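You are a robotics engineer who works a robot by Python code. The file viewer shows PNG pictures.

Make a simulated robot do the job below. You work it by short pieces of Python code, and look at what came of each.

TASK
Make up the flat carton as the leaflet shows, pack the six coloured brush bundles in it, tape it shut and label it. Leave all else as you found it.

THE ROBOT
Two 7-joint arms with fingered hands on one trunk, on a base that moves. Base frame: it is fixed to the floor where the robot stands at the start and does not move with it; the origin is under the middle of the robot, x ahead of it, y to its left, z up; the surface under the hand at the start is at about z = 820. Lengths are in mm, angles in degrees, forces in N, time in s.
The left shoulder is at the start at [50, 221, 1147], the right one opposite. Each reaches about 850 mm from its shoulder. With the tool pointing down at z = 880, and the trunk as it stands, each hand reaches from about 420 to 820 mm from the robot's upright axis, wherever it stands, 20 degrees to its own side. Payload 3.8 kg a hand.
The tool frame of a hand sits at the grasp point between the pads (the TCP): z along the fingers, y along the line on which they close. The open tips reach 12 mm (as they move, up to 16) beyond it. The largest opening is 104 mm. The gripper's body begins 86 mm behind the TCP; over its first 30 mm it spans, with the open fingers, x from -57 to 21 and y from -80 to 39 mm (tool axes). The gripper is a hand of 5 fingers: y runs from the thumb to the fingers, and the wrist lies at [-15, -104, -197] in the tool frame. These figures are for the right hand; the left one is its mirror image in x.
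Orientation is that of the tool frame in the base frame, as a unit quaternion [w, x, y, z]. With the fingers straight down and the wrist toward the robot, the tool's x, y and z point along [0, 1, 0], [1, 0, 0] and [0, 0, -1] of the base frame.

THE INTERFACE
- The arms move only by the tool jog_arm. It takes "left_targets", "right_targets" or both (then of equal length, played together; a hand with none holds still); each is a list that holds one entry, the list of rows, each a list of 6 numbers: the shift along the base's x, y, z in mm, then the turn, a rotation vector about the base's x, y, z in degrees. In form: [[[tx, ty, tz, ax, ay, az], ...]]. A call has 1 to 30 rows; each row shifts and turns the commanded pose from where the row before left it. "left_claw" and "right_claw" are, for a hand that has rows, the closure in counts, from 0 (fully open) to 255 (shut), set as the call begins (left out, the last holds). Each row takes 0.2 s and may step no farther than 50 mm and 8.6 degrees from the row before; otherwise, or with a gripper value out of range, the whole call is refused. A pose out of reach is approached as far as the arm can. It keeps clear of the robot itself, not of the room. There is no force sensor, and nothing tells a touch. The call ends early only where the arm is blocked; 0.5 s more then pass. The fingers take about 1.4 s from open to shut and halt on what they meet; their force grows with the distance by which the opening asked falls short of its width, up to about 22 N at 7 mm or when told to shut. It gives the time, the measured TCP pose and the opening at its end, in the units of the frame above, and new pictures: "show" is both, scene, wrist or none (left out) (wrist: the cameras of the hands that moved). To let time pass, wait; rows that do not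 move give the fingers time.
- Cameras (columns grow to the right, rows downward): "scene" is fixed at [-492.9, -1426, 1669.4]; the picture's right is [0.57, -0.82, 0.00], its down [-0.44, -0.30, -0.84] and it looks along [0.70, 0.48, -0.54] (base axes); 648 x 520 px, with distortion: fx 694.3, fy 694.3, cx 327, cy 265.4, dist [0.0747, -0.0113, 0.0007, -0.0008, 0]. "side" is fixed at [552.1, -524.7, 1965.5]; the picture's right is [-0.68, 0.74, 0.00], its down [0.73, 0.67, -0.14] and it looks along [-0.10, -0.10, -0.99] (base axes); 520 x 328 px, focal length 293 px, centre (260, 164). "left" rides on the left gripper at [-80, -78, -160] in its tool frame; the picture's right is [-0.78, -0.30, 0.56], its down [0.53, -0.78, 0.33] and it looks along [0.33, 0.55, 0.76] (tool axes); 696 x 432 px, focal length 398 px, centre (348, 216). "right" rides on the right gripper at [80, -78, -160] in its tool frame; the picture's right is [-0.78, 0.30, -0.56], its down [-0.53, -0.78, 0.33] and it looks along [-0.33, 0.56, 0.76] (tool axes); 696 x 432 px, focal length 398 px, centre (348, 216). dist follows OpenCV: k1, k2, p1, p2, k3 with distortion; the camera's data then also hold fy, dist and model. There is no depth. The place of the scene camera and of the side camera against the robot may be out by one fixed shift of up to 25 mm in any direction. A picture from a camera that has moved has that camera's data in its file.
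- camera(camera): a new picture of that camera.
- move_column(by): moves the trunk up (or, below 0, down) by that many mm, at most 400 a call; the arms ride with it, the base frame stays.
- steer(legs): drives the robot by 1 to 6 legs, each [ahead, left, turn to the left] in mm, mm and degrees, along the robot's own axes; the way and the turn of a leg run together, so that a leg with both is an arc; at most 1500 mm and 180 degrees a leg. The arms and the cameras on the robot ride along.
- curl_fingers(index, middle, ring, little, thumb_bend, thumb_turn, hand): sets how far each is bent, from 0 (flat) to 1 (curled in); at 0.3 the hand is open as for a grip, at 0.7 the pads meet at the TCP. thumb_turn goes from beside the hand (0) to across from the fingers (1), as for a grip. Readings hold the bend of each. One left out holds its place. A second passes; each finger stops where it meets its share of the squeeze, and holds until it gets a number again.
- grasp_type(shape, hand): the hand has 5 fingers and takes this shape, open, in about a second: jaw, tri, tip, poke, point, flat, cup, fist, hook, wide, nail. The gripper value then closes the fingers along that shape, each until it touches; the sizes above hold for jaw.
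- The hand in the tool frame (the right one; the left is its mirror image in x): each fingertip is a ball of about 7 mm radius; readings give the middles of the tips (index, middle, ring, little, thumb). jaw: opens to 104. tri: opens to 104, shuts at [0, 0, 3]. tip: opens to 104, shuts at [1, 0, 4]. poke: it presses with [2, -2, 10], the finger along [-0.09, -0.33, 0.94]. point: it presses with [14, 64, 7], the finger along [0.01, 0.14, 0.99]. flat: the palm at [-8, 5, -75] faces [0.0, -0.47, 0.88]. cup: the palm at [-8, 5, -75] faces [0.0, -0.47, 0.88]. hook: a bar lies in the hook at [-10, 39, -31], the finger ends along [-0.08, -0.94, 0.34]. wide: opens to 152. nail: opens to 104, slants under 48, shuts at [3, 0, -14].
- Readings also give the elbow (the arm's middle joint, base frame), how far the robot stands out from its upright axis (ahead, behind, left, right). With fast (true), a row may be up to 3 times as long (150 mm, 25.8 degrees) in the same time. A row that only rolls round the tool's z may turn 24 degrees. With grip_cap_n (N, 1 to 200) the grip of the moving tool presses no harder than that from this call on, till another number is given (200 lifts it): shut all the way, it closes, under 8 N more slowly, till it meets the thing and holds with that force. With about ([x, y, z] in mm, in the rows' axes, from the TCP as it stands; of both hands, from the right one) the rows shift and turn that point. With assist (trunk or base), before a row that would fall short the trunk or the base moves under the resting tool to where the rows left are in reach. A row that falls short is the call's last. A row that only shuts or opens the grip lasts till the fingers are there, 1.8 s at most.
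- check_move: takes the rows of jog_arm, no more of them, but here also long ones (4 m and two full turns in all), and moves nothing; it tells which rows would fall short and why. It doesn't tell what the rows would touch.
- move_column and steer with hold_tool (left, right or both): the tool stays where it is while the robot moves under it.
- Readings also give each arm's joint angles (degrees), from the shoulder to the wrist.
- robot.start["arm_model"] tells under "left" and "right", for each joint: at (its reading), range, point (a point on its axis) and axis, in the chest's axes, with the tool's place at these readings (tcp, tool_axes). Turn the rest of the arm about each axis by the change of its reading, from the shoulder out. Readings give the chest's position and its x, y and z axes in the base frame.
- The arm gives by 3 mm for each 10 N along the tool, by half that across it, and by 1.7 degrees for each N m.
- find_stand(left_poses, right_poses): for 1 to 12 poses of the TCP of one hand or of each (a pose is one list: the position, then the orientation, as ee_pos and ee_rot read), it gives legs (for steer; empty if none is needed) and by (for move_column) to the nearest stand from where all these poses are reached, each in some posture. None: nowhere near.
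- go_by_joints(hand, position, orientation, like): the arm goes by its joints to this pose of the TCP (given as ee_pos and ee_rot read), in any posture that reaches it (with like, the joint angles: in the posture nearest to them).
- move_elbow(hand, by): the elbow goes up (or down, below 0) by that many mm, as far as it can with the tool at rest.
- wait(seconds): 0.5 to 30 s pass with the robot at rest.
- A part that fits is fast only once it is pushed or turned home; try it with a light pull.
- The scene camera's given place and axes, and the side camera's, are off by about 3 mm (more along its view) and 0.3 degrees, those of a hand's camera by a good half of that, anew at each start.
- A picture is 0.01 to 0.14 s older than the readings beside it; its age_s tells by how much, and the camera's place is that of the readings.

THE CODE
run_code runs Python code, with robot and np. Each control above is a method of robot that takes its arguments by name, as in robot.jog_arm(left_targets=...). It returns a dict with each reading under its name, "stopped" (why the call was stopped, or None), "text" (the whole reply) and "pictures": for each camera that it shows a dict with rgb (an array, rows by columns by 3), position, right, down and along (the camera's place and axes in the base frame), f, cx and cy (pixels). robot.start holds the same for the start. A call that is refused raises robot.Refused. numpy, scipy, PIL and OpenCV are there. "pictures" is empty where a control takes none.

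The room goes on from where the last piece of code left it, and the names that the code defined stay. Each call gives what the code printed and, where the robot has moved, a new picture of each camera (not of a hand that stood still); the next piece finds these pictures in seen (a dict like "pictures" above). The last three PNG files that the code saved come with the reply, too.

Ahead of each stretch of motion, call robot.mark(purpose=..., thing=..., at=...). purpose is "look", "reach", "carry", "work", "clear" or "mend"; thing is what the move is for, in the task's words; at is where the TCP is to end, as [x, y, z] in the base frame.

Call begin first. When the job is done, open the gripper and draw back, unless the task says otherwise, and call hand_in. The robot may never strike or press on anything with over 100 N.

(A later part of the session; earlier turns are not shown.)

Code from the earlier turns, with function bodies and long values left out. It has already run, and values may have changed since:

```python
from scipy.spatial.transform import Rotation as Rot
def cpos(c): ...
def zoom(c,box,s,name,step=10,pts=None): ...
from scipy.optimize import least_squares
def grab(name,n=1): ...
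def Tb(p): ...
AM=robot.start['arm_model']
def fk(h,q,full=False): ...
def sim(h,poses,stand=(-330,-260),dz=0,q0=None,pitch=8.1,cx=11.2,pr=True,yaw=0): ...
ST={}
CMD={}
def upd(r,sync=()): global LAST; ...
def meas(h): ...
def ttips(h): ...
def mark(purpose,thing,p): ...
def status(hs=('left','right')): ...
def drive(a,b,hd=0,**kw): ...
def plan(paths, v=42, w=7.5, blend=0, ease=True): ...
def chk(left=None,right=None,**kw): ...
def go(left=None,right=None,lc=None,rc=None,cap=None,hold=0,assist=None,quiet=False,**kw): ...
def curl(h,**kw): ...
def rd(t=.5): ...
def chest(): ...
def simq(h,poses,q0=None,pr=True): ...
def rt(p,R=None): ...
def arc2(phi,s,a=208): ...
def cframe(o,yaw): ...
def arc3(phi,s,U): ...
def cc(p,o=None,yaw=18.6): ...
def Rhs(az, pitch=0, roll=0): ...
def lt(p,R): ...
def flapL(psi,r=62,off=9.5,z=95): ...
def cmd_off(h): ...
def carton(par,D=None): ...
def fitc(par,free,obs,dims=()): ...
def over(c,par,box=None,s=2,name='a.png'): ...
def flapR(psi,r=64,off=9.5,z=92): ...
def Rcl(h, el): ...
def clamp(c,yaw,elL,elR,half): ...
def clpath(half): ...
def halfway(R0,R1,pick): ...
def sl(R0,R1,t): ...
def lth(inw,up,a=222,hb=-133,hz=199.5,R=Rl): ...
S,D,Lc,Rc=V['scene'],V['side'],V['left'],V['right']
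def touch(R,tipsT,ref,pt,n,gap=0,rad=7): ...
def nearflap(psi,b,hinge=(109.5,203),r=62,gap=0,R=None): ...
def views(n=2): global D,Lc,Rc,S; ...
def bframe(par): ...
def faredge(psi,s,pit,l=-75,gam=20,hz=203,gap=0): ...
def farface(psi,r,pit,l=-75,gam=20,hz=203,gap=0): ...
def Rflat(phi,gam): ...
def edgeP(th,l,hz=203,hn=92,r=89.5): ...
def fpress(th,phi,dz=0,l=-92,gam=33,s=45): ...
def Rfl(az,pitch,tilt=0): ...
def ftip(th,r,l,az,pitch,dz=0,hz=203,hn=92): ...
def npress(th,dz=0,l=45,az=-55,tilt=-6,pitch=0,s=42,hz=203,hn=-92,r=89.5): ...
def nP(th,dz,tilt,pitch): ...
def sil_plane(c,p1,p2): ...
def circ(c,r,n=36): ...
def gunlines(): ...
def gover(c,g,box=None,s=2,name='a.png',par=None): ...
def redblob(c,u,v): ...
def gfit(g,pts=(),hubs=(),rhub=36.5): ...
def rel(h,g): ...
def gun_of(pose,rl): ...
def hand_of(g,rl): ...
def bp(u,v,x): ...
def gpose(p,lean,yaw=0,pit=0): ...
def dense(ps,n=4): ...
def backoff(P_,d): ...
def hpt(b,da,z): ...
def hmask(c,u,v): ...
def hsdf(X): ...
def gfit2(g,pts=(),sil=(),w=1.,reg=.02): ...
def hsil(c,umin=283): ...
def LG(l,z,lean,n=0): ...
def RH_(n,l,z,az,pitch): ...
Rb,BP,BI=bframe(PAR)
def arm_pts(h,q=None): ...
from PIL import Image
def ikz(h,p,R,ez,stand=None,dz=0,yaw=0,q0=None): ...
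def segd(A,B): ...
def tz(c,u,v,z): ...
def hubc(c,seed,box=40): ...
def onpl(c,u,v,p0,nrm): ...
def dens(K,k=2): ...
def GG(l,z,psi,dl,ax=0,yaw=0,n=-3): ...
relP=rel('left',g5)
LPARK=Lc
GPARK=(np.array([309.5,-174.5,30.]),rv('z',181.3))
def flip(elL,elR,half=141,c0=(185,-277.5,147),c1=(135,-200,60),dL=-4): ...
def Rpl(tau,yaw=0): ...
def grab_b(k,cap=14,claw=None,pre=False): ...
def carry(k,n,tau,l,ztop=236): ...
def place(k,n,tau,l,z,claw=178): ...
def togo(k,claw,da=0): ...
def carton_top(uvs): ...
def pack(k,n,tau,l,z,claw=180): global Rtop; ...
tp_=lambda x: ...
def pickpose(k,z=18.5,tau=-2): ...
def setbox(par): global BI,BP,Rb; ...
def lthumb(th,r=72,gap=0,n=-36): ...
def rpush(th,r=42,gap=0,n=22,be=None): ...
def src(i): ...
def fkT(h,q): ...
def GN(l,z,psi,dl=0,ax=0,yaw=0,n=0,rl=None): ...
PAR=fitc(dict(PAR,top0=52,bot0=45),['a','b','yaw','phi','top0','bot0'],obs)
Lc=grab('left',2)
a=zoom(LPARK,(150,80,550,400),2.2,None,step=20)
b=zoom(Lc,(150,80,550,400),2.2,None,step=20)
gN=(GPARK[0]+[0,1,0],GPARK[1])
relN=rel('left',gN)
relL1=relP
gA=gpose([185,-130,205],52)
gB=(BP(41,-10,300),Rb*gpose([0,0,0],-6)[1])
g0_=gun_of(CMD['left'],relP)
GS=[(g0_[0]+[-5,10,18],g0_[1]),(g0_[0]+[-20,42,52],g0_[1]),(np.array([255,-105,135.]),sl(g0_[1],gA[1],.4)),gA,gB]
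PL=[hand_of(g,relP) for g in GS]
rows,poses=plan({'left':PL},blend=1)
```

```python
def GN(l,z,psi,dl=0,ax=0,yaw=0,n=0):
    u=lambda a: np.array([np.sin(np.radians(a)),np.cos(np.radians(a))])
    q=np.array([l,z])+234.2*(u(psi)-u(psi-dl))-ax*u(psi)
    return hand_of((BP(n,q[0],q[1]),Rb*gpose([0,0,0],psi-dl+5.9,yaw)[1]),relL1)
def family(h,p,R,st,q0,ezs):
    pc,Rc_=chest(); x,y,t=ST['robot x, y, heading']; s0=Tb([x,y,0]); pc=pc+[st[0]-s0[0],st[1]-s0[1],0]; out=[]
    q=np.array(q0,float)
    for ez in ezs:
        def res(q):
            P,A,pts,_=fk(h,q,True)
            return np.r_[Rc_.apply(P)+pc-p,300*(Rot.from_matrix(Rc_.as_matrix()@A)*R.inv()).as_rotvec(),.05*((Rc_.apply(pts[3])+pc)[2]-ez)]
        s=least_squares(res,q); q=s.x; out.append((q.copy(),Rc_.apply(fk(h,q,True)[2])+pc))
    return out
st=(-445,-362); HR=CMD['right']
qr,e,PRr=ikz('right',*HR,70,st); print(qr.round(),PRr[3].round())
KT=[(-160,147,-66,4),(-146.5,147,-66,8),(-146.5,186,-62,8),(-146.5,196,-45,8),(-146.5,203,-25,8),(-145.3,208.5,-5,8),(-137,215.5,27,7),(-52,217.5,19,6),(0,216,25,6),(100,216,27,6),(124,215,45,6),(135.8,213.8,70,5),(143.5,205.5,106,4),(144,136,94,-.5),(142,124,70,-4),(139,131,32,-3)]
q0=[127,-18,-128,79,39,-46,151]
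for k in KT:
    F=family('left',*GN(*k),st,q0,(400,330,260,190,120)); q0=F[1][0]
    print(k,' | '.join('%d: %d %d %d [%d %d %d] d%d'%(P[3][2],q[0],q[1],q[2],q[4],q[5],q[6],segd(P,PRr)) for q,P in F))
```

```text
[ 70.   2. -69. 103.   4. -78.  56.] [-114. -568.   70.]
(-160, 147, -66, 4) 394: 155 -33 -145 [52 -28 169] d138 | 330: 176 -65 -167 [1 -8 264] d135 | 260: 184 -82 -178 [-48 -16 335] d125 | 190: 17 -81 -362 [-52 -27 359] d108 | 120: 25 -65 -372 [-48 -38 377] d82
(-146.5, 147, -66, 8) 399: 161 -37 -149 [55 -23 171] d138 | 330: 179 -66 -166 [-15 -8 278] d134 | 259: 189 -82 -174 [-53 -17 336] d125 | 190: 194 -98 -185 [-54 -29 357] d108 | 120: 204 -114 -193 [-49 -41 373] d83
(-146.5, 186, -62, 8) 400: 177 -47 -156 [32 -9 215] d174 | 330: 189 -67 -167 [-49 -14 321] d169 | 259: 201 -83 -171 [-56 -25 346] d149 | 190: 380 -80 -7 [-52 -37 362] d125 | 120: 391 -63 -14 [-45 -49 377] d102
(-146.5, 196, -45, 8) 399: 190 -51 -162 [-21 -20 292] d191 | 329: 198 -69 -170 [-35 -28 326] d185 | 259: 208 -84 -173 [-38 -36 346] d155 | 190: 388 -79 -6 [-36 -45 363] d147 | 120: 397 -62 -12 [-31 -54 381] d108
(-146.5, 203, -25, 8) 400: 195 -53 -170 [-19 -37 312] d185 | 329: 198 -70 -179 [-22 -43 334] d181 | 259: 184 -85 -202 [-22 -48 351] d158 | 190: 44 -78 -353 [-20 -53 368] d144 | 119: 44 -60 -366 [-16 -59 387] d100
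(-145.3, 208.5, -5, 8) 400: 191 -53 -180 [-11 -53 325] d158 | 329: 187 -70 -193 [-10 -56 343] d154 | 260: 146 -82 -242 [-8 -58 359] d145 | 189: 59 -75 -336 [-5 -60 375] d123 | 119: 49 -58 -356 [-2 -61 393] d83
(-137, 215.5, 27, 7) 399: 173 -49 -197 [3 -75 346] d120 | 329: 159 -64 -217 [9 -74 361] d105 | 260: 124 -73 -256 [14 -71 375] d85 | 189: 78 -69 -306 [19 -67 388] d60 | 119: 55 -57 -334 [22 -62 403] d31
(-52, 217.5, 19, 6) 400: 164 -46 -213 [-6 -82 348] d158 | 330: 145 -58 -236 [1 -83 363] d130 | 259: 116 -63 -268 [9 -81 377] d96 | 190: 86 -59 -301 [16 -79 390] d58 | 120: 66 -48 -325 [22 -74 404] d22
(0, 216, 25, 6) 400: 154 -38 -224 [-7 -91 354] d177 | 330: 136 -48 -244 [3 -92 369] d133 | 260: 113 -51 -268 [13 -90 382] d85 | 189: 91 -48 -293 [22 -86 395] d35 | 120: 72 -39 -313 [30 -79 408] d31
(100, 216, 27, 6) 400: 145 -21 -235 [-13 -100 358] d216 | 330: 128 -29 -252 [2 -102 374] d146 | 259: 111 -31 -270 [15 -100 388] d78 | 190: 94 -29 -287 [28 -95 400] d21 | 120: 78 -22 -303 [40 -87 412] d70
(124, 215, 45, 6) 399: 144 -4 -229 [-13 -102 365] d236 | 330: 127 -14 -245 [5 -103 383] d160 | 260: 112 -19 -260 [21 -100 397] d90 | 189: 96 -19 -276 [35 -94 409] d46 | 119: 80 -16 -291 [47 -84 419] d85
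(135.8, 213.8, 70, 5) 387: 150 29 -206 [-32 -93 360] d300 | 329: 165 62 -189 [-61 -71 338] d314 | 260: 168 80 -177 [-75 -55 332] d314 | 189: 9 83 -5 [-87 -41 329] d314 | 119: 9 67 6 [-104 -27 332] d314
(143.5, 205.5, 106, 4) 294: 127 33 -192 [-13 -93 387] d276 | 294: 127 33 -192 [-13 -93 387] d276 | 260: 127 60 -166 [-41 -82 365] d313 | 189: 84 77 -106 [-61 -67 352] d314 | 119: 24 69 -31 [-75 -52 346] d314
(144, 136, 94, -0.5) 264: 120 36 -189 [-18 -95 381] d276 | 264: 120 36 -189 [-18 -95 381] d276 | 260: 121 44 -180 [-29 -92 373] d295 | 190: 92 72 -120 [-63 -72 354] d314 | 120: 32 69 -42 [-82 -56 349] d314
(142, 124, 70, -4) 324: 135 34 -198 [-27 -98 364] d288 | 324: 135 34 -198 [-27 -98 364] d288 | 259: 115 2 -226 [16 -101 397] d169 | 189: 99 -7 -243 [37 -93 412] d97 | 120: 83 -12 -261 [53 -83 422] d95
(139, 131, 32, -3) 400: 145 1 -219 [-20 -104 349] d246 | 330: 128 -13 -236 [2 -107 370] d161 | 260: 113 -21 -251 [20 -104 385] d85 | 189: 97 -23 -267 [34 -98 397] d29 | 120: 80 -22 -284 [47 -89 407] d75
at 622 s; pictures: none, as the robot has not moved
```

```python
def family(h,p,R,st,q3s,seed,dz=0):
    pc,Rc_=chest(); x,y,t=ST['robot x, y, heading']; s0=Tb([x,y,0]); pc=pc+[st[0]-s0[0],st[1]-s0[1],dz]; out=[]
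    lo,hi=np.array(AM[h]['range'],float).T; lo=lo.copy(); hi=hi.copy(); lo[[4,6]]=-720; hi[[4,6]]=720
    idx=[0,1,3,4,5,6]; q=np.array(seed,float)
    for q3 in q3s:
        def mk(x): v=np.zeros(7); v[idx]=x; v[2]=q3; return v
        def res(x):
            P,A=fk(h,mk(x),True)[:2]
            return np.r_[Rc_.apply(P)+pc-p,300*(Rot.from_matrix(Rc_.as_matrix()@A)*R.inv()).as_rotvec()]
        s=least_squares(res,np.clip(q[idx],lo[idx]+.1,hi[idx]-.1),bounds=(lo[idx],hi[idx])); v=mk(s.x); e=np.linalg.norm(s.fun)
        if e<3: q=v
        if v[5]>0: v=v.copy(); v[4]-=180; v[5]*=-1; v[6]+=180
        v[4]=(v[4]+180)%360-180; v[6]=v[6]%360
        out.append((v,e,Rc_.apply(fk(h,mk(s.x),True)[2])+pc))
    return out
for st in[(-445,-362),(-420,-400)]:
    qr,e,PRr=ikz('right',*HR,70,st); print(st,qr.round(),PRr[3].round())
    for k in KT:
        F=family('left',*GN(*k),st,(-135,-115,-95,-75,-50,-20,10),[127,0,-128,79,39,-46,151])
        print(k[:3],' | '.join(('z%d q2 %d [%d %d %d] d%d'%(P[3][2],q[1],q[4],q[5],q[6],segd(P,PRr)) if e<3 else '-') for q,e,P in F))
```

```text
(-445, -362) [ 70.   2. -69. 103.   4. -78.  56.] [-114. -568.   70.]
(-160, 147, -66) z382 q2 -22 [48 -38 154] d138 | z317 q2 -9 [36 -52 133] d116 | z230 q2 -4 [22 -61 114] d49 | z142 q2 -5 [7 -66 95] d25 | z56 q2 -18 [-14 -64 68] d13 | - | -
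(-146.5, 147, -66) z390 q2 -21 [50 -38 149] d138 | z323 q2 -7 [38 -53 128] d119 | z234 q2 -1 [24 -63 110] d54 | z144 q2 -3 [9 -68 91] d19 | z54 q2 -16 [-12 -68 64] d13 | - | -
(-146.5, 186, -62) z422 q2 -19 [54 -33 152] d174 | z362 q2 -5 [43 -50 131] d156 | z275 q2 0 [31 -61 113] d95 | z183 q2 -1 [16 -69 95] d25 | z82 q2 -14 [-5 -71 68] d15 | - | -
(-146.5, 196, -45) z456 q2 -9 [37 -31 179] d191 | z395 q2 4 [36 -45 150] d175 | z311 q2 10 [30 -55 130] d133 | z219 q2 8 [20 -63 111] d79 | z107 q2 -4 [4 -69 84] d22 | - | -
(-146.5, 203, -25) z470 q2 5 [16 -35 205] d186 | z403 q2 18 [22 -42 174] d174 | z325 q2 23 [22 -49 152] d151 | z242 q2 21 [19 -55 133] d119 | z131 q2 9 [12 -62 106] d48 | - | -
(-145.3, 208.5, -5) z453 q2 21 [0 -42 223] d158 | z382 q2 33 [5 -43 196] d157 | z313 q2 37 [8 -45 176] d149 | z242 q2 36 [11 -47 157] d136 | z144 q2 25 [12 -51 131] d101 | z38 q2 -11 [7 -59 83] d6 | -
(-137, 215.5, 27) z371 q2 47 [-24 -53 248] d123 | z311 q2 55 [-24 -48 234] d123 | z262 q2 58 [-22 -45 223] d123 | z215 q2 57 [-19 -41 210] d123 | z146 q2 50 [-13 -37 190] d123 | z27 q2 22 [7 -36 139] d103 | -
(-52, 217.5, 19) z339 q2 61 [-29 -37 241] d176 | z295 q2 66 [-24 -33 228] d176 | z261 q2 68 [-19 -31 217] d176 | z228 q2 67 [-13 -29 205] d176 | z180 q2 62 [-3 -28 186] d176 | z80 q2 42 [20 -31 142] d173 | z17 q2 -15 [32 -59 75] d83
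(0, 216, 25) z290 q2 74 [-43 -30 252] d217 | z264 q2 77 [-40 -27 244] d217 | z245 q2 78 [-36 -24 238] d217 | z227 q2 78 [-32 -22 231] d217 | z199 q2 75 [-24 -20 218] d217 | z131 q2 62 [5 -17 176] d217 | z0 q2 10 [47 -45 92] d180
(100, 216, 27) z241 q2 87 [-81 -17 287] d306 | z237 q2 88 [-81 -16 287] d306 | z234 q2 88 [-81 -15 286] d306 | z231 q2 88 [-82 -15 286] d306 | z227 q2 87 [-82 -14 286] d306 | z213 q2 85 [-82 -11 284] d306 | z63 q2 48 [80 -21 94] d306
(124, 215, 45) z221 q2 92 [-93 -28 313] d314 | z225 q2 91 [-93 -28 313] d314 | z228 q2 91 [-92 -29 313] d314 | z230 q2 91 [-92 -29 313] d314 | z234 q2 91 [-91 -30 313] d314 | z248 q2 94 [-89 -33 313] d314 | z161 q2 75 [-110 -16 320] d314
(135.8, 213.8, 70) z223 q2 88 [-81 -48 330] d314 | z221 q2 88 [-82 -47 330] d314 | z220 q2 89 [-82 -47 330] d314 | z218 q2 89 [-82 -47 330] d314 | z216 q2 88 [-83 -46 329] d314 | z208 q2 87 [-84 -45 329] d314 | z89 q2 60 [-115 -21 337] d314
(143.5, 205.5, 106) z214 q2 73 [-55 -72 356] d314 | z196 q2 76 [-59 -68 353] d314 | z182 q2 77 [-62 -65 351] d314 | z167 q2 77 [-65 -62 350] d314 | z145 q2 74 [-70 -57 348] d314 | z96 q2 64 [-80 -47 344] d314 | z-2 q2 36 [-116 -22 351] d314
(144, 136, 94) z203 q2 70 [-58 -75 356] d314 | z185 q2 73 [-64 -71 354] d314 | z169 q2 74 [-69 -67 352] d314 | z153 q2 74 [-73 -64 351] d314 | z129 q2 71 [-80 -58 349] d314 | z79 q2 60 [-94 -46 348] d314 | z-5 q2 35 [-138 -26 5] d314
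(142, 124, 70) z222 q2 79 [-73 -65 338] d314 | z209 q2 81 [-76 -62 337] d314 | z199 q2 82 [-79 -60 336] d314 | z189 q2 82 [-81 -58 336] d314 | z173 q2 80 [-84 -54 335] d314 | z135 q2 72 [-93 -46 335] d314 | z26 q2 45 [-138 -24 354] d314
(139, 131, 32) z225 q2 89 [-91 -36 305] d314 | z224 q2 89 [-91 -36 305] d314 | z224 q2 89 [-91 -36 305] d314 | z223 q2 89 [-91 -36 305] d314 | z222 q2 89 [-92 -35 305] d314 | z220 q2 89 [-92 -35 305] d314 | z82 q2 58 [-152 -11 343] d314
(-420, -400) [ 70.  -5. -71.  99.   0. -81.  58.] [ -94. -570.   70.]
(-160, 147, -66) z412 q2 -18 [42 -41 163] d132 | z332 q2 -1 [32 -57 137] d131 | z231 q2 4 [20 -66 116] d60 | z131 q2 2 [7 -71 95] d25 | z28 q2 -12 [-13 -69 65] d15 | - | -
(-146.5, 147, -66) z417 q2 -16 [44 -41 158] d133 | z337 q2 0 [35 -57 132] d133 | z235 q2 6 [23 -68 112] d65 | z134 q2 4 [9 -73 92] d18 | z29 q2 -10 [-12 -72 61] d17 | - | -
(-146.5, 186, -62) z448 q2 -14 [47 -35 161] d170 | z376 q2 2 [40 -53 135] d166 | z279 q2 8 [30 -65 115] d106 | z177 q2 6 [17 -73 96] d29 | z60 q2 -8 [-4 -77 66] d22 | - | -
(-146.5, 196, -45) z474 q2 -2 [32 -34 183] d189 | z403 q2 12 [34 -48 152] d179 | z314 q2 18 [29 -58 132] d138 | z219 q2 16 [22 -66 113] d85 | z97 q2 2 [7 -73 85] d25 | - | -
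(-146.5, 203, -25) z475 q2 13 [14 -37 203] d185 | z402 q2 27 [21 -44 173] d173 | z325 q2 31 [23 -50 152] d152 | z245 q2 30 [21 -56 134] d123 | z133 q2 18 [16 -64 109] d54 | - | -
(-145.3, 208.5, -5) z441 q2 32 [-1 -42 218] d158 | z371 q2 42 [5 -42 193] d156 | z308 q2 46 [10 -44 175] d149 | z245 q2 45 [13 -47 158] d137 | z155 q2 35 [16 -51 135] d108 | z30 q2 -1 [13 -62 88] d6 | -
(-137, 215.5, 27) z338 q2 60 [-27 -48 244] d123 | z291 q2 66 [-25 -44 233] d123 | z255 q2 68 [-23 -41 223] d123 | z221 q2 67 [-20 -39 214] d123 | z168 q2 62 [-13 -36 199] d123 | z57 q2 39 [6 -34 155] d112 | -
(-52, 217.5, 19) z299 q2 73 [-30 -30 235] d176 | z271 q2 76 [-25 -28 226] d176 | z251 q2 77 [-20 -26 218] d176 | z232 q2 77 [-15 -25 210] d176 | z202 q2 74 [-7 -24 197] d176 | z128 q2 60 [15 -25 161] d176 | z0 q2 0 [40 -57 85] d100
(0, 216, 25) z248 q2 86 [-46 -21 250] d217 | z241 q2 86 [-45 -20 248] d217 | z236 q2 87 [-44 -19 246] d217 | z232 q2 87 [-42 -19 244] d217 | z224 q2 86 [-40 -18 241] d217 | z201 q2 82 [-32 -15 228] d217 | z19 q2 33 [55 -34 105] d204
(100, 216, 27) z204 q2 97 [-116 -10 318] d278 | z218 q2 95 [-109 -13 313] d278 | z227 q2 95 [-105 -15 311] d278 | z236 q2 95 [-102 -16 309] d278 | z251 q2 96 [-99 -19 308] d278 | z331 q2 111 [-85 -34 306] d278 | -
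(124, 215, 45) z192 q2 100 [-114 -23 331] d278 | z213 q2 97 [-108 -27 328] d278 | z226 q2 96 [-104 -30 326] d278 | z239 q2 97 [-101 -32 325] d278 | z260 q2 99 [-96 -36 324] d278 | - | -
(135.8, 213.8, 70) z208 q2 95 [-91 -44 338] d278 | z218 q2 93 [-89 -46 338] d278 | z224 q2 93 [-88 -47 338] d278 | z230 q2 93 [-87 -49 338] d278 | z240 q2 94 [-85 -51 338] d278 | z290 q2 105 [-75 -61 341] d278 | -
(143.5, 205.5, 106) z213 q2 79 [-60 -69 0] d278 | z200 q2 81 [-63 -66 359] d278 | z191 q2 82 [-66 -64 358] d278 | z181 q2 81 [-68 -62 357] d278 | z167 q2 80 [-71 -59 355] d278 | z131 q2 72 [-79 -51 353] d278 | z27 q2 45 [-111 -27 357] d278
(144, 136, 94) z204 q2 74 [-63 -74 1] d278 | z189 q2 77 [-68 -70 359] d278 | z177 q2 78 [-72 -67 358] d278 | z165 q2 78 [-75 -64 357] d278 | z146 q2 75 [-81 -60 356] d278 | z105 q2 66 [-93 -50 356] d278 | z17 q2 42 [-132 -30 8] d278
(142, 124, 70) z218 q2 85 [-80 -63 344] d278 | z211 q2 86 [-81 -62 343] d278 | z206 q2 86 [-83 -61 343] d278 | z202 q2 86 [-84 -60 343] d278 | z195 q2 85 [-85 -58 343] d278 | z174 q2 81 [-90 -53 343] d278 | z69 q2 56 [-125 -32 353] d278
(139, 131, 32) z200 q2 98 [-107 -32 318] d278 | z216 q2 96 [-103 -35 317] d278 | z226 q2 95 [-100 -37 316] d278 | z236 q2 95 [-98 -38 315] d278 | z252 q2 97 [-95 -42 315] d278 | z345 q2 117 [-78 -62 316] d278 | -
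at 622 s; pictures: none, as the robot has not moved
```

```python
for st in[(-445,-400),(-445,-450),(-420,-450),(-390,-400),(-390,-450),(-360,-450),(-390,-500),(-420,-520)]:
    qr,e,PRr=ikz('right',*HR,70,st); print(st,'R',qr.round(),round(e),PRr[3].round())
    for k in[(-146.5,147,-64,8),(-146.5,186,-58,8),(-146.5,196,-45,8),(144,136,94,-.5)]:
        F=family('left',*GN(*k),st,(-125,-135,-141,-146) if k[2]<0 else (-20,-50,-90),[127,0,-128,79,39,-46,151] if k[2]<0 else [20,70,-20,80,-90,-50,350])
        print('   ',k[:3],' | '.join(('z%d %d %d %d [%d %d %d] d%d'%(P[3][2],q[0],q[1],q[3],q[4],q[5],q[6],segd(P,PRr)) if e<3 else '-') for q,e,P in F))
```

```text
(-445, -400) R [ 69.  -6. -69.  95.   1. -77.  55.] 0 [-120. -567.   70.]
    (-146.5, 147, -64) z374 138 -4 92 [38 -47 143] d143 | z407 148 -13 92 [42 -39 156] d144 | z419 155 -20 92 [42 -34 166] d144 | -
    (-146.5, 186, -58) z411 146 -1 94 [42 -42 147] d179 | z441 157 -10 94 [43 -34 161] d180 | z451 163 -17 94 [42 -28 173] d180 | -
    (-146.5, 196, -45) z431 151 6 100 [34 -39 162] d190 | z461 161 -1 100 [32 -32 179] d193 | z473 167 -8 100 [27 -28 193] d193 | -
    (144, 136, 94) z83 21 61 74 [-100 -45 357] d301 | z129 38 70 74 [-84 -56 357] d301 | z165 68 74 74 [-73 -64 358] d301
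(-445, -450) R [ 67. -17. -66.  83.  -5. -75.  52.] 0 [-139. -563.   70.]
    (-146.5, 147, -64) z375 138 4 100 [33 -48 142] d150 | z414 148 -3 100 [34 -41 157] d153 | z431 154 -10 100 [33 -36 168] d153 | z439 160 -17 100 [31 -32 179] d153
    (-146.5, 186, -58) z410 146 8 103 [36 -43 146] d182 | z445 156 0 103 [36 -36 161] d186 | z461 162 -7 103 [33 -31 174] d186 | z467 168 -13 103 [28 -27 187] d186
    (-146.5, 196, -45) z423 151 16 107 [30 -39 159] d187 | z458 160 8 107 [26 -33 176] d196 | z475 166 2 107 [21 -30 189] d197 | -
    (144, 136, 94) z83 26 60 63 [-111 -44 11] d291 | z125 41 69 63 [-92 -53 8] d290 | z159 68 72 63 [-77 -62 9] d288
(-420, -450) R [ 67. -16. -69.  87.  -5. -78.  55.] 0 [-112. -568.   70.]
    (-146.5, 147, -64) z386 140 4 105 [33 -51 145] d143 | z428 152 -5 105 [34 -43 161] d142 | z445 159 -13 105 [34 -38 173] d142 | z450 166 -21 105 [31 -32 187] d142
    (-146.5, 186, -58) z422 149 8 108 [37 -45 149] d179 | z459 160 -1 108 [36 -37 166] d179 | z473 168 -9 108 [33 -32 179] d179 | -
    (-146.5, 196, -45) z433 153 17 112 [30 -41 162] d190 | z470 164 8 112 [27 -36 178] d192 | - | -
    (144, 136, 94) z101 18 65 69 [-102 -48 8] d267 | z141 35 74 69 [-87 -57 7] d267 | z169 66 76 69 [-76 -64 8] d266
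(-390, -400) R [ 70.  -5. -74. 103.  -0. -85.  61.] 0 [ -64. -570.   70.]
    (-146.5, 147, -64) z403 145 -6 102 [40 -52 151] d128 | z439 160 -19 102 [44 -40 168] d128 | - | -
    (-146.5, 186, -58) z442 155 -3 105 [43 -46 156] d169 | z470 169 -15 105 [44 -34 174] d169 | - | -
    (-146.5, 196, -45) z458 159 5 111 [36 -44 169] d186 | - | - | -
    (144, 136, 94) z139 5 74 85 [-85 -58 355] d249 | z169 27 81 85 [-77 -65 356] d249 | z187 63 83 85 [-72 -69 358] d249
(-390, -450) R [ 68. -15. -73.  92.  -5. -83.  59.] 0 [ -81. -570.   70.]
    (-146.5, 147, -64) z401 144 3 111 [34 -54 149] d133 | z445 157 -7 111 [36 -45 167] d133 | z459 167 -18 111 [34 -37 182] d133 | -
    (-146.5, 186, -58) z437 153 7 113 [38 -48 153] d173 | z475 166 -3 113 [37 -38 171] d173 | - | -
    (-146.5, 196, -45) z446 157 17 118 [31 -44 165] d188 | z484 169 7 118 [28 -37 182] d188 | - | -
    (144, 136, 94) z131 9 72 75 [-93 -55 6] d238 | z163 29 79 75 [-83 -62 6] d238 | z182 63 81 75 [-76 -67 7] d238
(-360, -450) R [ 68. -15. -76.  96.  -5. -87.  62.] 0 [ -51. -570.   70.]
    (-146.5, 147, -64) z417 148 1 116 [35 -57 154] d127 | z463 165 -12 116 [37 -44 175] d127 | - | -
    (-146.5, 186, -58) z454 158 6 118 [39 -50 158] d169 | - | - | -
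    (-146.5, 196, -45) z461 162 16 123 [33 -47 168] d185 | - | - | -
    (144, 136, 94) z169 -1 81 80 [-84 -63 6] d209 | z187 23 85 80 [-78 -68 6] d209 | z196 60 86 80 [-76 -70 7] d209
(-390, -500) R [ 82. -22. -82.  78.   6. -79.  71.] 0 [ -64. -587.  130.]
    (-146.5, 147, -64) z389 141 15 118 [28 -55 146] d85 | z438 154 5 118 [29 -48 162] d85 | z461 162 -4 118 [27 -43 175] d85 | z472 169 -14 118 [23 -38 191] d85
    (-146.5, 186, -58) z422 151 19 120 [33 -49 149] d132 | z466 163 9 120 [31 -41 165] d132 | - | -
    (-146.5, 196, -45) z424 155 29 124 [28 -44 158] d158 | z465 166 21 124 [24 -38 173] d158 | - | -
    (144, 136, 94) z115 16 68 62 [-106 -51 19] d234 | z148 33 76 62 [-91 -59 17] d232 | z172 63 78 62 [-80 -65 18] d229
(-420, -520) R [ 95. -22. -90.  72.  19. -70.  79.] 13 [ -79. -606.  183.]
    (-146.5, 147, -64) z372 138 20 115 [26 -51 141] d57 | z418 149 11 115 [26 -46 155] d57 | z442 156 4 115 [24 -42 167] d57 | z458 161 -3 115 [21 -39 179] d57
    (-146.5, 186, -58) z404 147 23 117 [31 -45 143] d99 | z445 158 15 117 [29 -39 158] d99 | z468 164 8 117 [25 -36 170] d99 | z483 169 1 117 [20 -32 183] d99
    (-146.5, 196, -45) z406 152 33 120 [27 -40 153] d131 | z445 161 26 120 [22 -35 168] d131 | z467 167 20 120 [17 -33 180] d131 | -
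    (144, 136, 94) z88 31 59 47 [-126 -47 30] d254 | z121 43 67 47 [-104 -54 25] d252 | z150 66 70 47 [-84 -62 25] d245
at 622 s; pictures: none, as the robot has not moved
```

```python
WRL=np.array([15,-104,-197.]); CAML=np.array([-80,-78,-160.])
def byw(w,lean,pit=0,yaw=0):
    R=hand_of(gpose([0,0,0],lean,yaw,pit),relL1)[1]; return (np.array(w,float)-R.apply(WRL),R)
def show(ps,h='left'):
    for q in ps:
        g=gun_of(q,relL1); print('roller',g[0].round(),'roll',(g[0]+g[1].apply([-56,-106,0])).round(),'hand',q[0].round(),'wr',(q[0]+q[1].apply(WRL)).round(),'cam',(q[0]+q[1].apply(CAML)).round())
gU=byw([150,70,255],100,45)
PL=[hand_of(GS[0],relP),hand_of(GS[1],relP),gU,byw([95,40,290],135,12),byw([45,-90,350],185)]
show(PL); qs=simq('left',dense([CMD['left']]+PL,2)); chk(left=PL,blend=1)
st=(-445,-362); dS=np.array([-41,-166,0.])
P2=[(PL[-1][0]+dS,PL[-1][1]),byw([-5,-400,340],235),byw([-10,-490,280],272),GN(-175,165,-66,4)]
show(P2); _=sim('left',dense(P2,3),stand=st,dz=-93,pitch=15,cx=47,q0=qs[-1])
```

```text
roller [ 307. -165.   51.] roll [359. -57.  51.] hand [385.  85.  20.] wr [252.  29. 190.] cam [267. 130. 168.]
roller [ 292. -133.   85.] roll [344. -25.  85.] hand [370. 117.  54.] wr [237.  61. 224.] cam [252. 162. 202.]
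roller [ 306. -114.  214.] roll [332.   0. 240.] hand [358. 144. 222.] wr [150.  70. 255.] cam [166. 173. 241.]
roller [267. -64. 429.] roll [259.  51. 395.] hand [274. 172. 312.] wr [ 95.  40. 290.] cam [104. 125. 229.]
roller [184. -25. 540.] roll [184.  22. 430.] hand [215.  40. 287.] wr [ 45. -90. 350.] cam [ 66. -80. 247.]
l [387.  80.  11.] q [  98   30  -85   56   60  -68 -147] err 0 0 elb [-52. 143. 198.] wr [254.  24. 181.]
l [385.  85.  20.] q [ 100   31  -88   58   62  -68 -146] err 0 0 elb [-54. 150. 208.] wr [252.  28. 190.]
l [377. 101.  37.] q [ 102   35  -88   62   64  -69 -147] err 0 0 elb [-62. 166. 216.] wr [244.  44. 207.]
l [370. 117.  54.] q [ 103   38  -88   65   65  -71 -148] err 0 0 elb [-70. 180. 224.] wr [237.  60. 224.]
l [364. 131. 138.] q [ 106   50  -88   84   47  -62 -127] err 0 0 elb [-108.  228.  233.] wr [179.  67. 247.]
l [358. 144. 222.] q [ 103   55  -83   93   24  -57 -107] err 0 0 elb [-127.  246.  226.] wr [150.  70. 255.]
l [316. 158. 267.] q [ 97  58 -74 102  10 -65 -82] err 0 0 elb [-141.  257.  213.] wr [116.  58. 267.]
l [274. 172. 312.] q [ 95  58 -68 107   1 -75 -62] err 0 0 elb [-140.  256.  210.] wr [ 95.  40. 290.]
l [244. 106. 300.] q [ 94  47 -62 110   5 -92 -44] err 0 0 elb [-101.  219.  202.] wr [ 72. -35. 320.]
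l [215.  40. 287.] q [  99   39  -63  112   12 -104  -19] err 0 0 elb [-75. 188. 219.] wr [ 45. -90. 350.]
22 rows: every row is in reach
left fingertips at the last pose, as now bent (base frame): [[530.0, -145.0, 1101.0], [499.0, -182.0, 1127.0], [496.0, -179.0, 1144.0], [496.0, -176.0, 1153.0], [508.0, -118.0, 1113.0]]
roller [ 143. -191.  540.] roll [ 143. -144.  430.] hand [ 174. -126.  287.] wr [   4. -256.  350.] cam [  25. -246.  247.]
roller [ 134. -212.  413.] roll [ 134. -267.  306.] hand [ 165. -365.  200.] wr [  -5. -400.  340.] cam [  16. -472.  266.]
roller [ 129. -297.  225.] roll [ 129. -404.  173.] hand [ 160. -546.  147.] wr [ -10. -490.  280.] cam [  11. -592.  265.]
roller [ 130. -376.   93.] roll [ 130. -496.   89.] hand [ 161. -636.  123.] wr [  -9. -531.  222.] cam [  12. -630.  249.]
l [ 171. -205.  258.] q [ 115   32  -80  107   31 -103    9] err 0 0 elb [-103.   -8.  281.] wr [   1. -312.  356.]
l [ 168. -285.  229.] q [125  25 -91 102  45 -96  33] err 0 0 elb [-99. -46. 324.] wr [  -2. -359.  353.]
l [ 165. -365.  200.] q [121  17 -89  98  45 -92  49] err 0 0 elb [-84. -81. 310.] wr [  -5. -400.  340.]
l [ 163. -425.  182.] q [117  12 -87  94  43 -88  60] err 0 0 elb [ -75. -109.  294.] wr [  -7. -430.  327.]
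l [ 162. -486.  164.] q [113   6 -86  90  39 -83  71] err 0 0 elb [ -69. -137.  273.] wr [  -9. -459.  307.]
l [ 160. -546.  147.] q [108   1 -85  85  33 -77  82] err 0 0 elb [ -68. -167.  249.] wr [ -11. -490.  280.]
l [ 160. -576.  139.] q [105  -2 -84  83  28 -73  89] err 0 0 elb [ -69. -179.  231.] wr [ -10. -502.  263.]
l [ 161. -606.  131.] q [100  -5 -83  80  22 -70  95] err 0 0 elb [ -72. -194.  208.] wr [ -10. -515.  243.]
l [ 161. -636.  123.] q [ 95  -8 -81  77  14 -66 100] err 0 0 elb [ -78. -211.  183.] wr [ -10. -531.  222.]
at 622 s; pictures: scene, side
```

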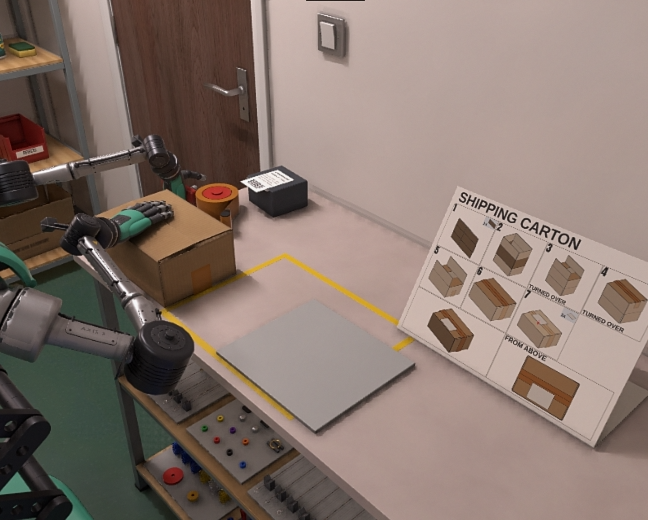

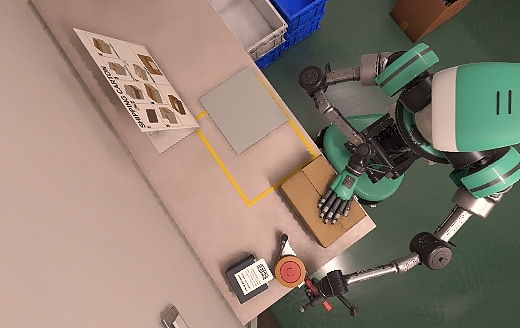

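```python
HS1=hsil(Lc); LgN=Lc
PL=[hand_of(GS[0],relP),hand_of(GS[1],relP),gU,byw([95,40,295],135,12),byw([45,-90,366],185,4)]
mark('carry','tape gun',PL[-1][0])
go(left=PL[:2],blend=.5,v=20)
views(3); g=gun_of(meas('left'),relP); print(ST['left_bend'],hsil(Lc).mean(0)-HS1.mean(0))
gover(S,g,(130,130,290,260),6,'a.png'); gover(D,g,(250,220,380,328),8,'b.png')
chk(left=PL[2:],blend=1)
```

```text
left p [371.6 118.2  54.8] dev [1.6 1.3 1.1] [ 0.6 -0.1  0. ] w 24.8 q [  86   33  -55   64   43  -82 -156] elb [-70. 163. 159.]
[0.74, 0.99, 0.98, 0.94, 0.55, 1.0] [2.1 0.1]
21 rows: every row is in reach
left fingertips at the last pose, as now bent (base frame): [[527.0, -146.0, 1105.0], [496.0, -181.0, 1134.0], [494.0, -179.0, 1149.0], [496.0, -175.0, 1159.0], [504.0, -117.0, 1120.0]]
at 624 s; pictures: scene, left, side, a.png, b.png
```

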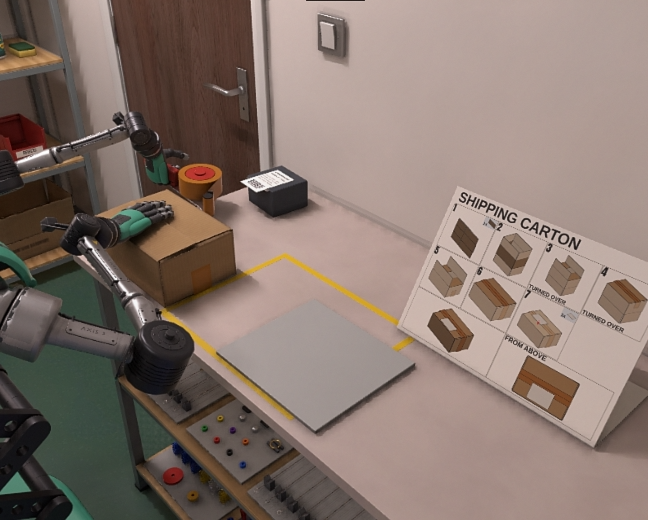

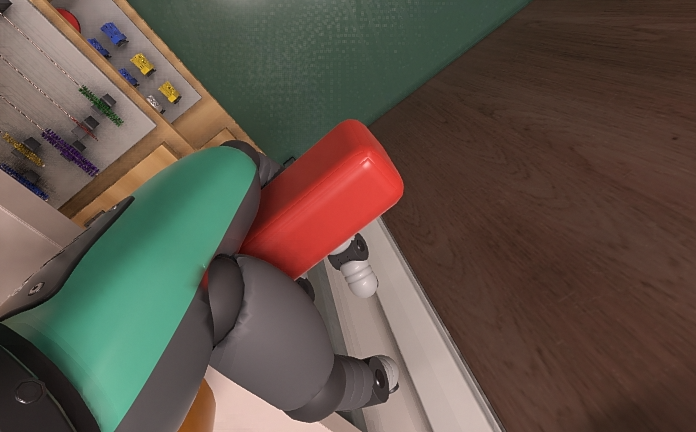

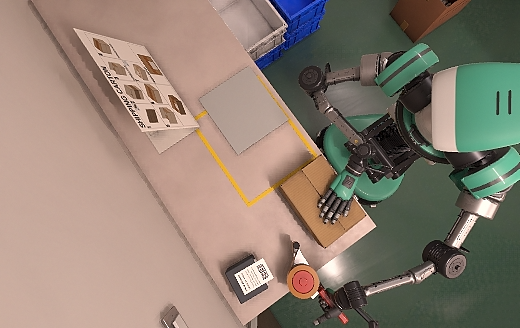

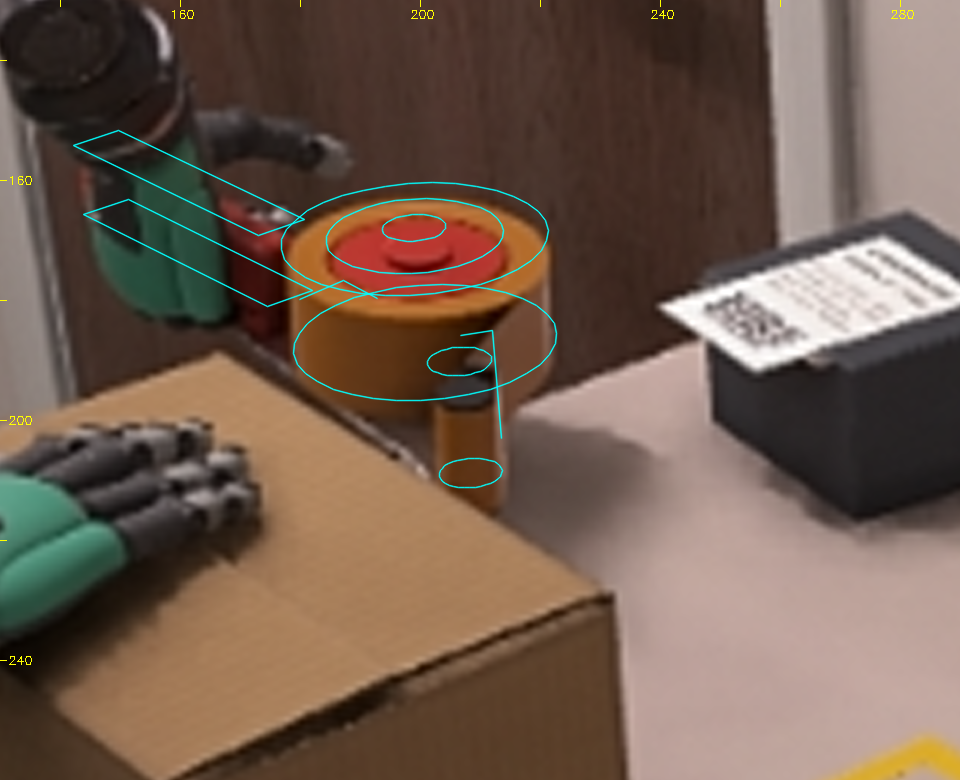

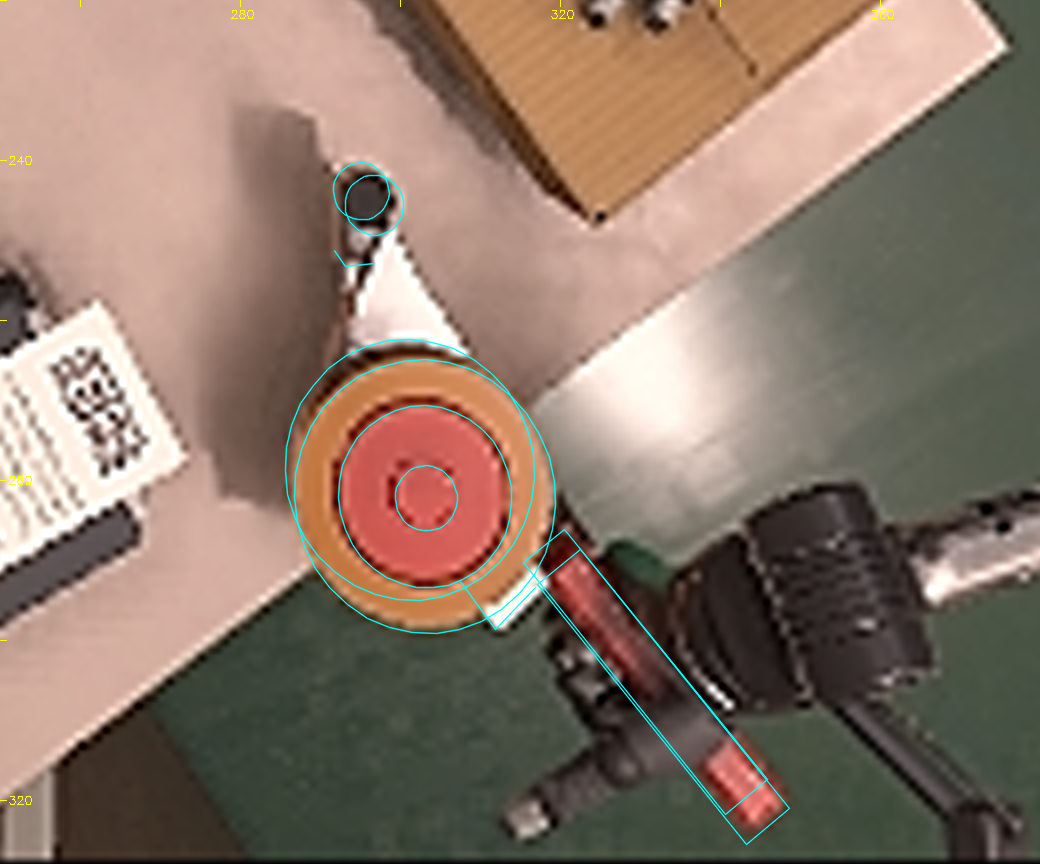

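```python
go(left=PL[2:],blend=1,v=36,w=6.5)
cR=CMD['right']; m0=meas('right')
drive(-440,-365,0,hold_tool='right')
print('right moved',meas('right')[0]-m0[0],np.degrees((meas('right')[1]*m0[1].inv()).as_rotvec()))
status(); print(ST['left_bend'],BI(ttips('right')).round())
views(3); g=gun_of(meas('left'),relP); print(hsil(Lc).mean(0)-HS1.mean(0))
gover(S,g,(40,0,300,320),3.4,'a.png',PAR); gover(D,g,(230,120,400,290),6,'b.png',PAR)
```

```text
left p [211.2  39.9 290.4] dev [ 0.9 -0.2 -0.8] [-0.6 -0.  -0. ] w 24.8 q [  75   15  -30  110  -17 -106  -52] elb [-57.  87. 105.]
stand [-436.5 -365.1] -0.3999999999999986
right moved [0.  0.3 0.2] [-0.1 -0.  -0.3]
left p [ 175.7 -132.2  289.6] dev [0. 0. 0.] [0. 0. 0.] w 24.8 q [  75   15  -30  110  -17 -106  -52] elb [-93. -85. 108.]
right p [  85.2 -171.    56.5] dev [0. 0. 0.] [0. 0. 0.] w 0.0 q [ 78   4 -75 103   8 -78  64] elb [ -91. -579.  103.]
[0.74, 0.99, 0.97, 0.94, 0.55, 1.0] [[ 19.  79. 209.]
 [ 38.  62. 208.]
 [ 38.  38. 209.]
 [ 25.   8. 209.]
 [-32.  82. 212.]]
[-12.7  18.3]
at 634 s; pictures: scene, right, left, side, a.png, b.png
```

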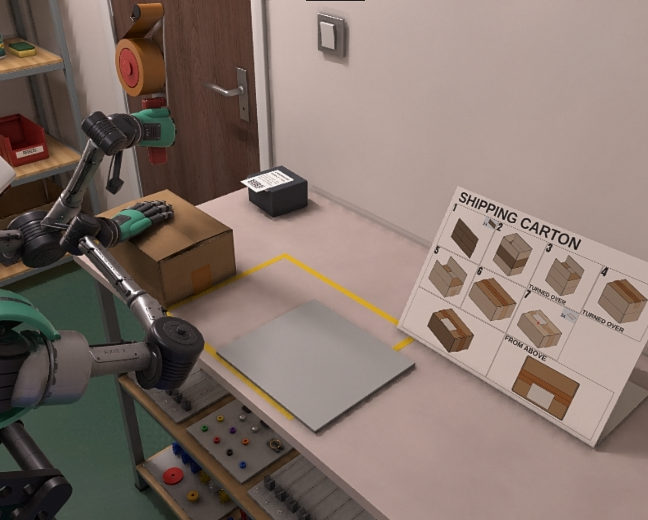

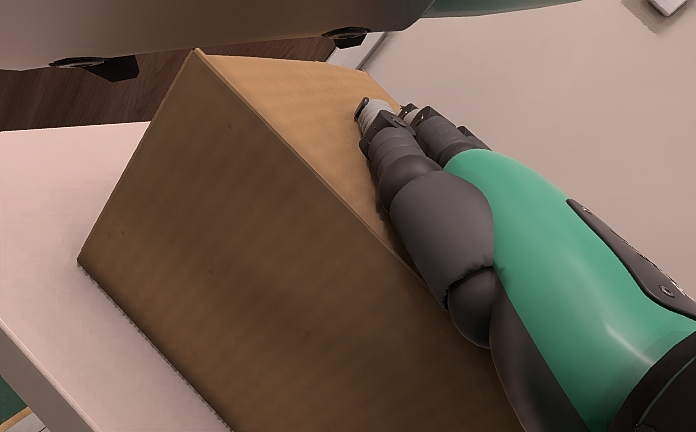

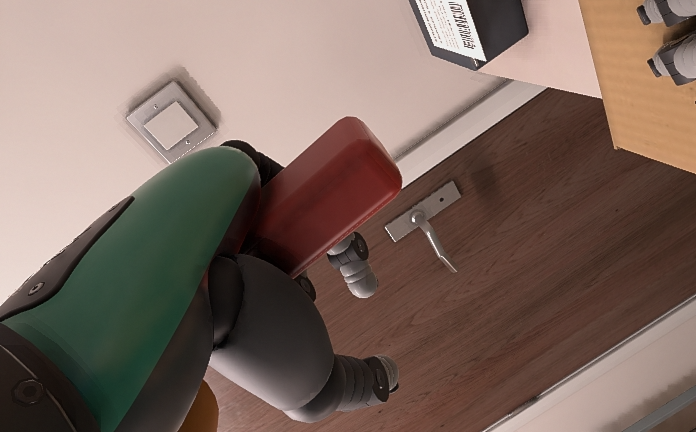

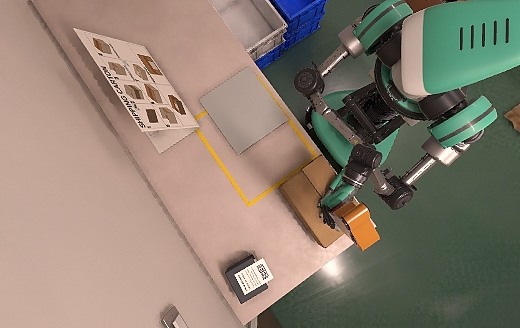

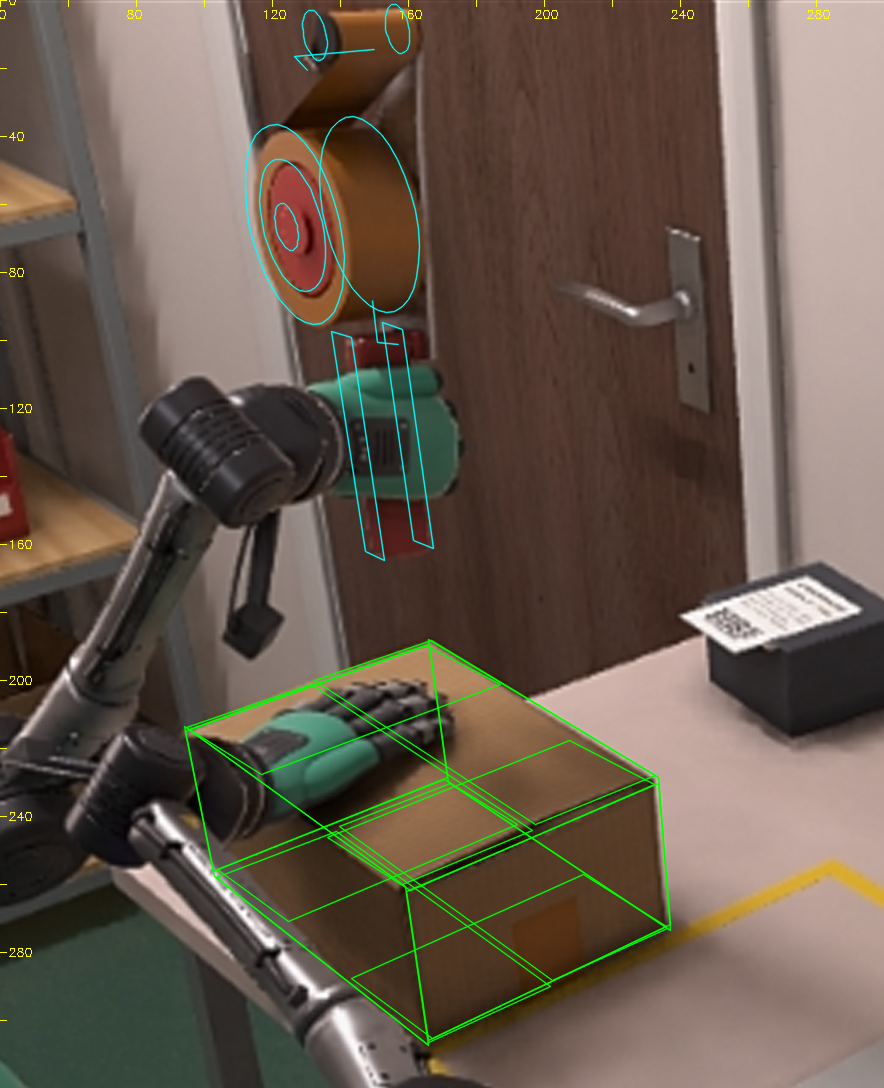

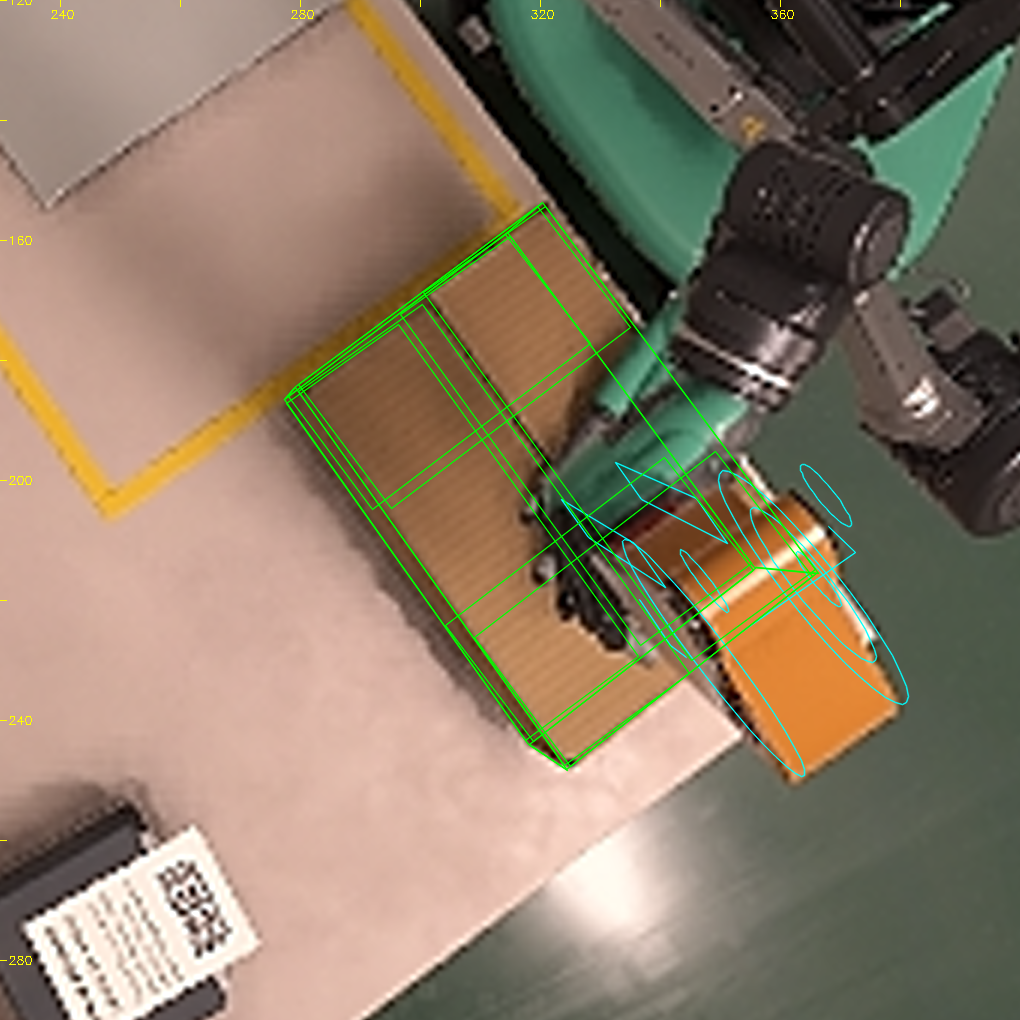

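```python
pcam=Tb(cpos(Rc)); print('right cam',pcam.round())
def fore(P,pt): A=np.vstack([np.linspace(P[i],P[i+1],30) for i in range(1,6)]); return np.linalg.norm(A-pt,axis=1).min()
q=None
for ez in(108,160,230,300,370):
    q,e,P=ikz('left',*meas('left'),ez,q0=q); print(ez,q.round(),round(e,1),P[3].round(),'cam',round(fore(P,pcam)),'arm',round(segd(P,arm_pts('right'))))
mark('carry','tape gun',GN(-172,160,-66,4)[0])
r=upd(robot.move_elbow(hand='left',by=250),('left',)); print(r['text'][:120]); status()
P2=[byw([-5,-400,355],235,2),byw([-10,-490,290],272),GN(-175,165,-66,4)]
chk(left=P2,blend=1); _=simq('left',dense([CMD['left']]+P2,2))
```

```text
right cam [ -77. -158.  164.]
108 [  75.   15.  -31.  110.  -16. -107.  -52.] 0.0 [-92. -82. 108.] cam 41 arm 98
160 [  86.   28.  -44.  110.    0. -109.  -37.] 0.0 [-93. -25. 160.] cam 92 arm 141
230 [ 103.   38.  -64.  110.   18. -106.  -21.] 0.0 [-107.   16.  230.] cam 144 arm 172
300 [ 122.   43.  -86.  110.   32. -100.   -7.] 0.0 [-128.   31.  300.] cam 182 arm 188
370 [ 144.   40. -110.  110.   45.  -91.    4.] 0.0 [-157.   23.  370.] cam 211 arm 196
time_s: 636.1
left_ee_pos: [459.5, -304.4, 1109.4]
left_ee_rot: [-0.331, 0.724, 0.294, 0.529]
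left_gripper_width: 24.8
l
left p [ 175.8 -132.5  289.4] dev [0. 0. 0.] [0. 0. 0.] w 24.8 q [ 139   42 -105  110   42  -94    1] elb [-150.   29.  353.]
right p [  84.7 -170.8   60.5] dev [-0.5  0.2  4. ] [ 0.5 -0.7  0.1] w 96.0 q [ 78   4 -75 104   7 -78  64] elb [ -88. -579.   99.]
16 rows: every row is in reach
left fingertips at the last pose, as now bent (base frame): [[333.0, -795.0, 949.0], [317.0, -751.0, 978.0], [317.0, -736.0, 971.0], [319.0, -729.0, 964.0], [304.0, -785.0, 923.0]]
l [ 168. -249.  249.] q [131  29 -94 104  49 -96  25] err 0 0 elb [-109.  -30.  343.] wr [   3. -339.  370.]
l [ 160. -365.  209.] q [124  19 -89  99  50 -92  49] err 0 0 elb [-82. -81. 323.] wr [  -5. -400.  355.]
l [ 160. -455.  183.] q [118  11 -87  94  45 -86  66] err 0 0 elb [ -68. -122.  297.] wr [  -8. -444.  330.]
l [ 160. -546.  157.] q [111   2 -86  87  36 -78  83] err 0 0 elb [ -62. -166.  262.] wr [ -11. -490.  290.]
l [ 161. -591.  140.] q [104  -2 -84  84  26 -73  92] err 0 0 elb [ -62. -185.  224.] wr [ -10. -508.  259.]
l [ 161. -636.  123.] q [ 94  -7 -80  79  14 -67 101] err 0 0 elb [ -71. -210.  180.] wr [ -10. -531.  222.]
at 636 s; pictures: scene, right, side
```

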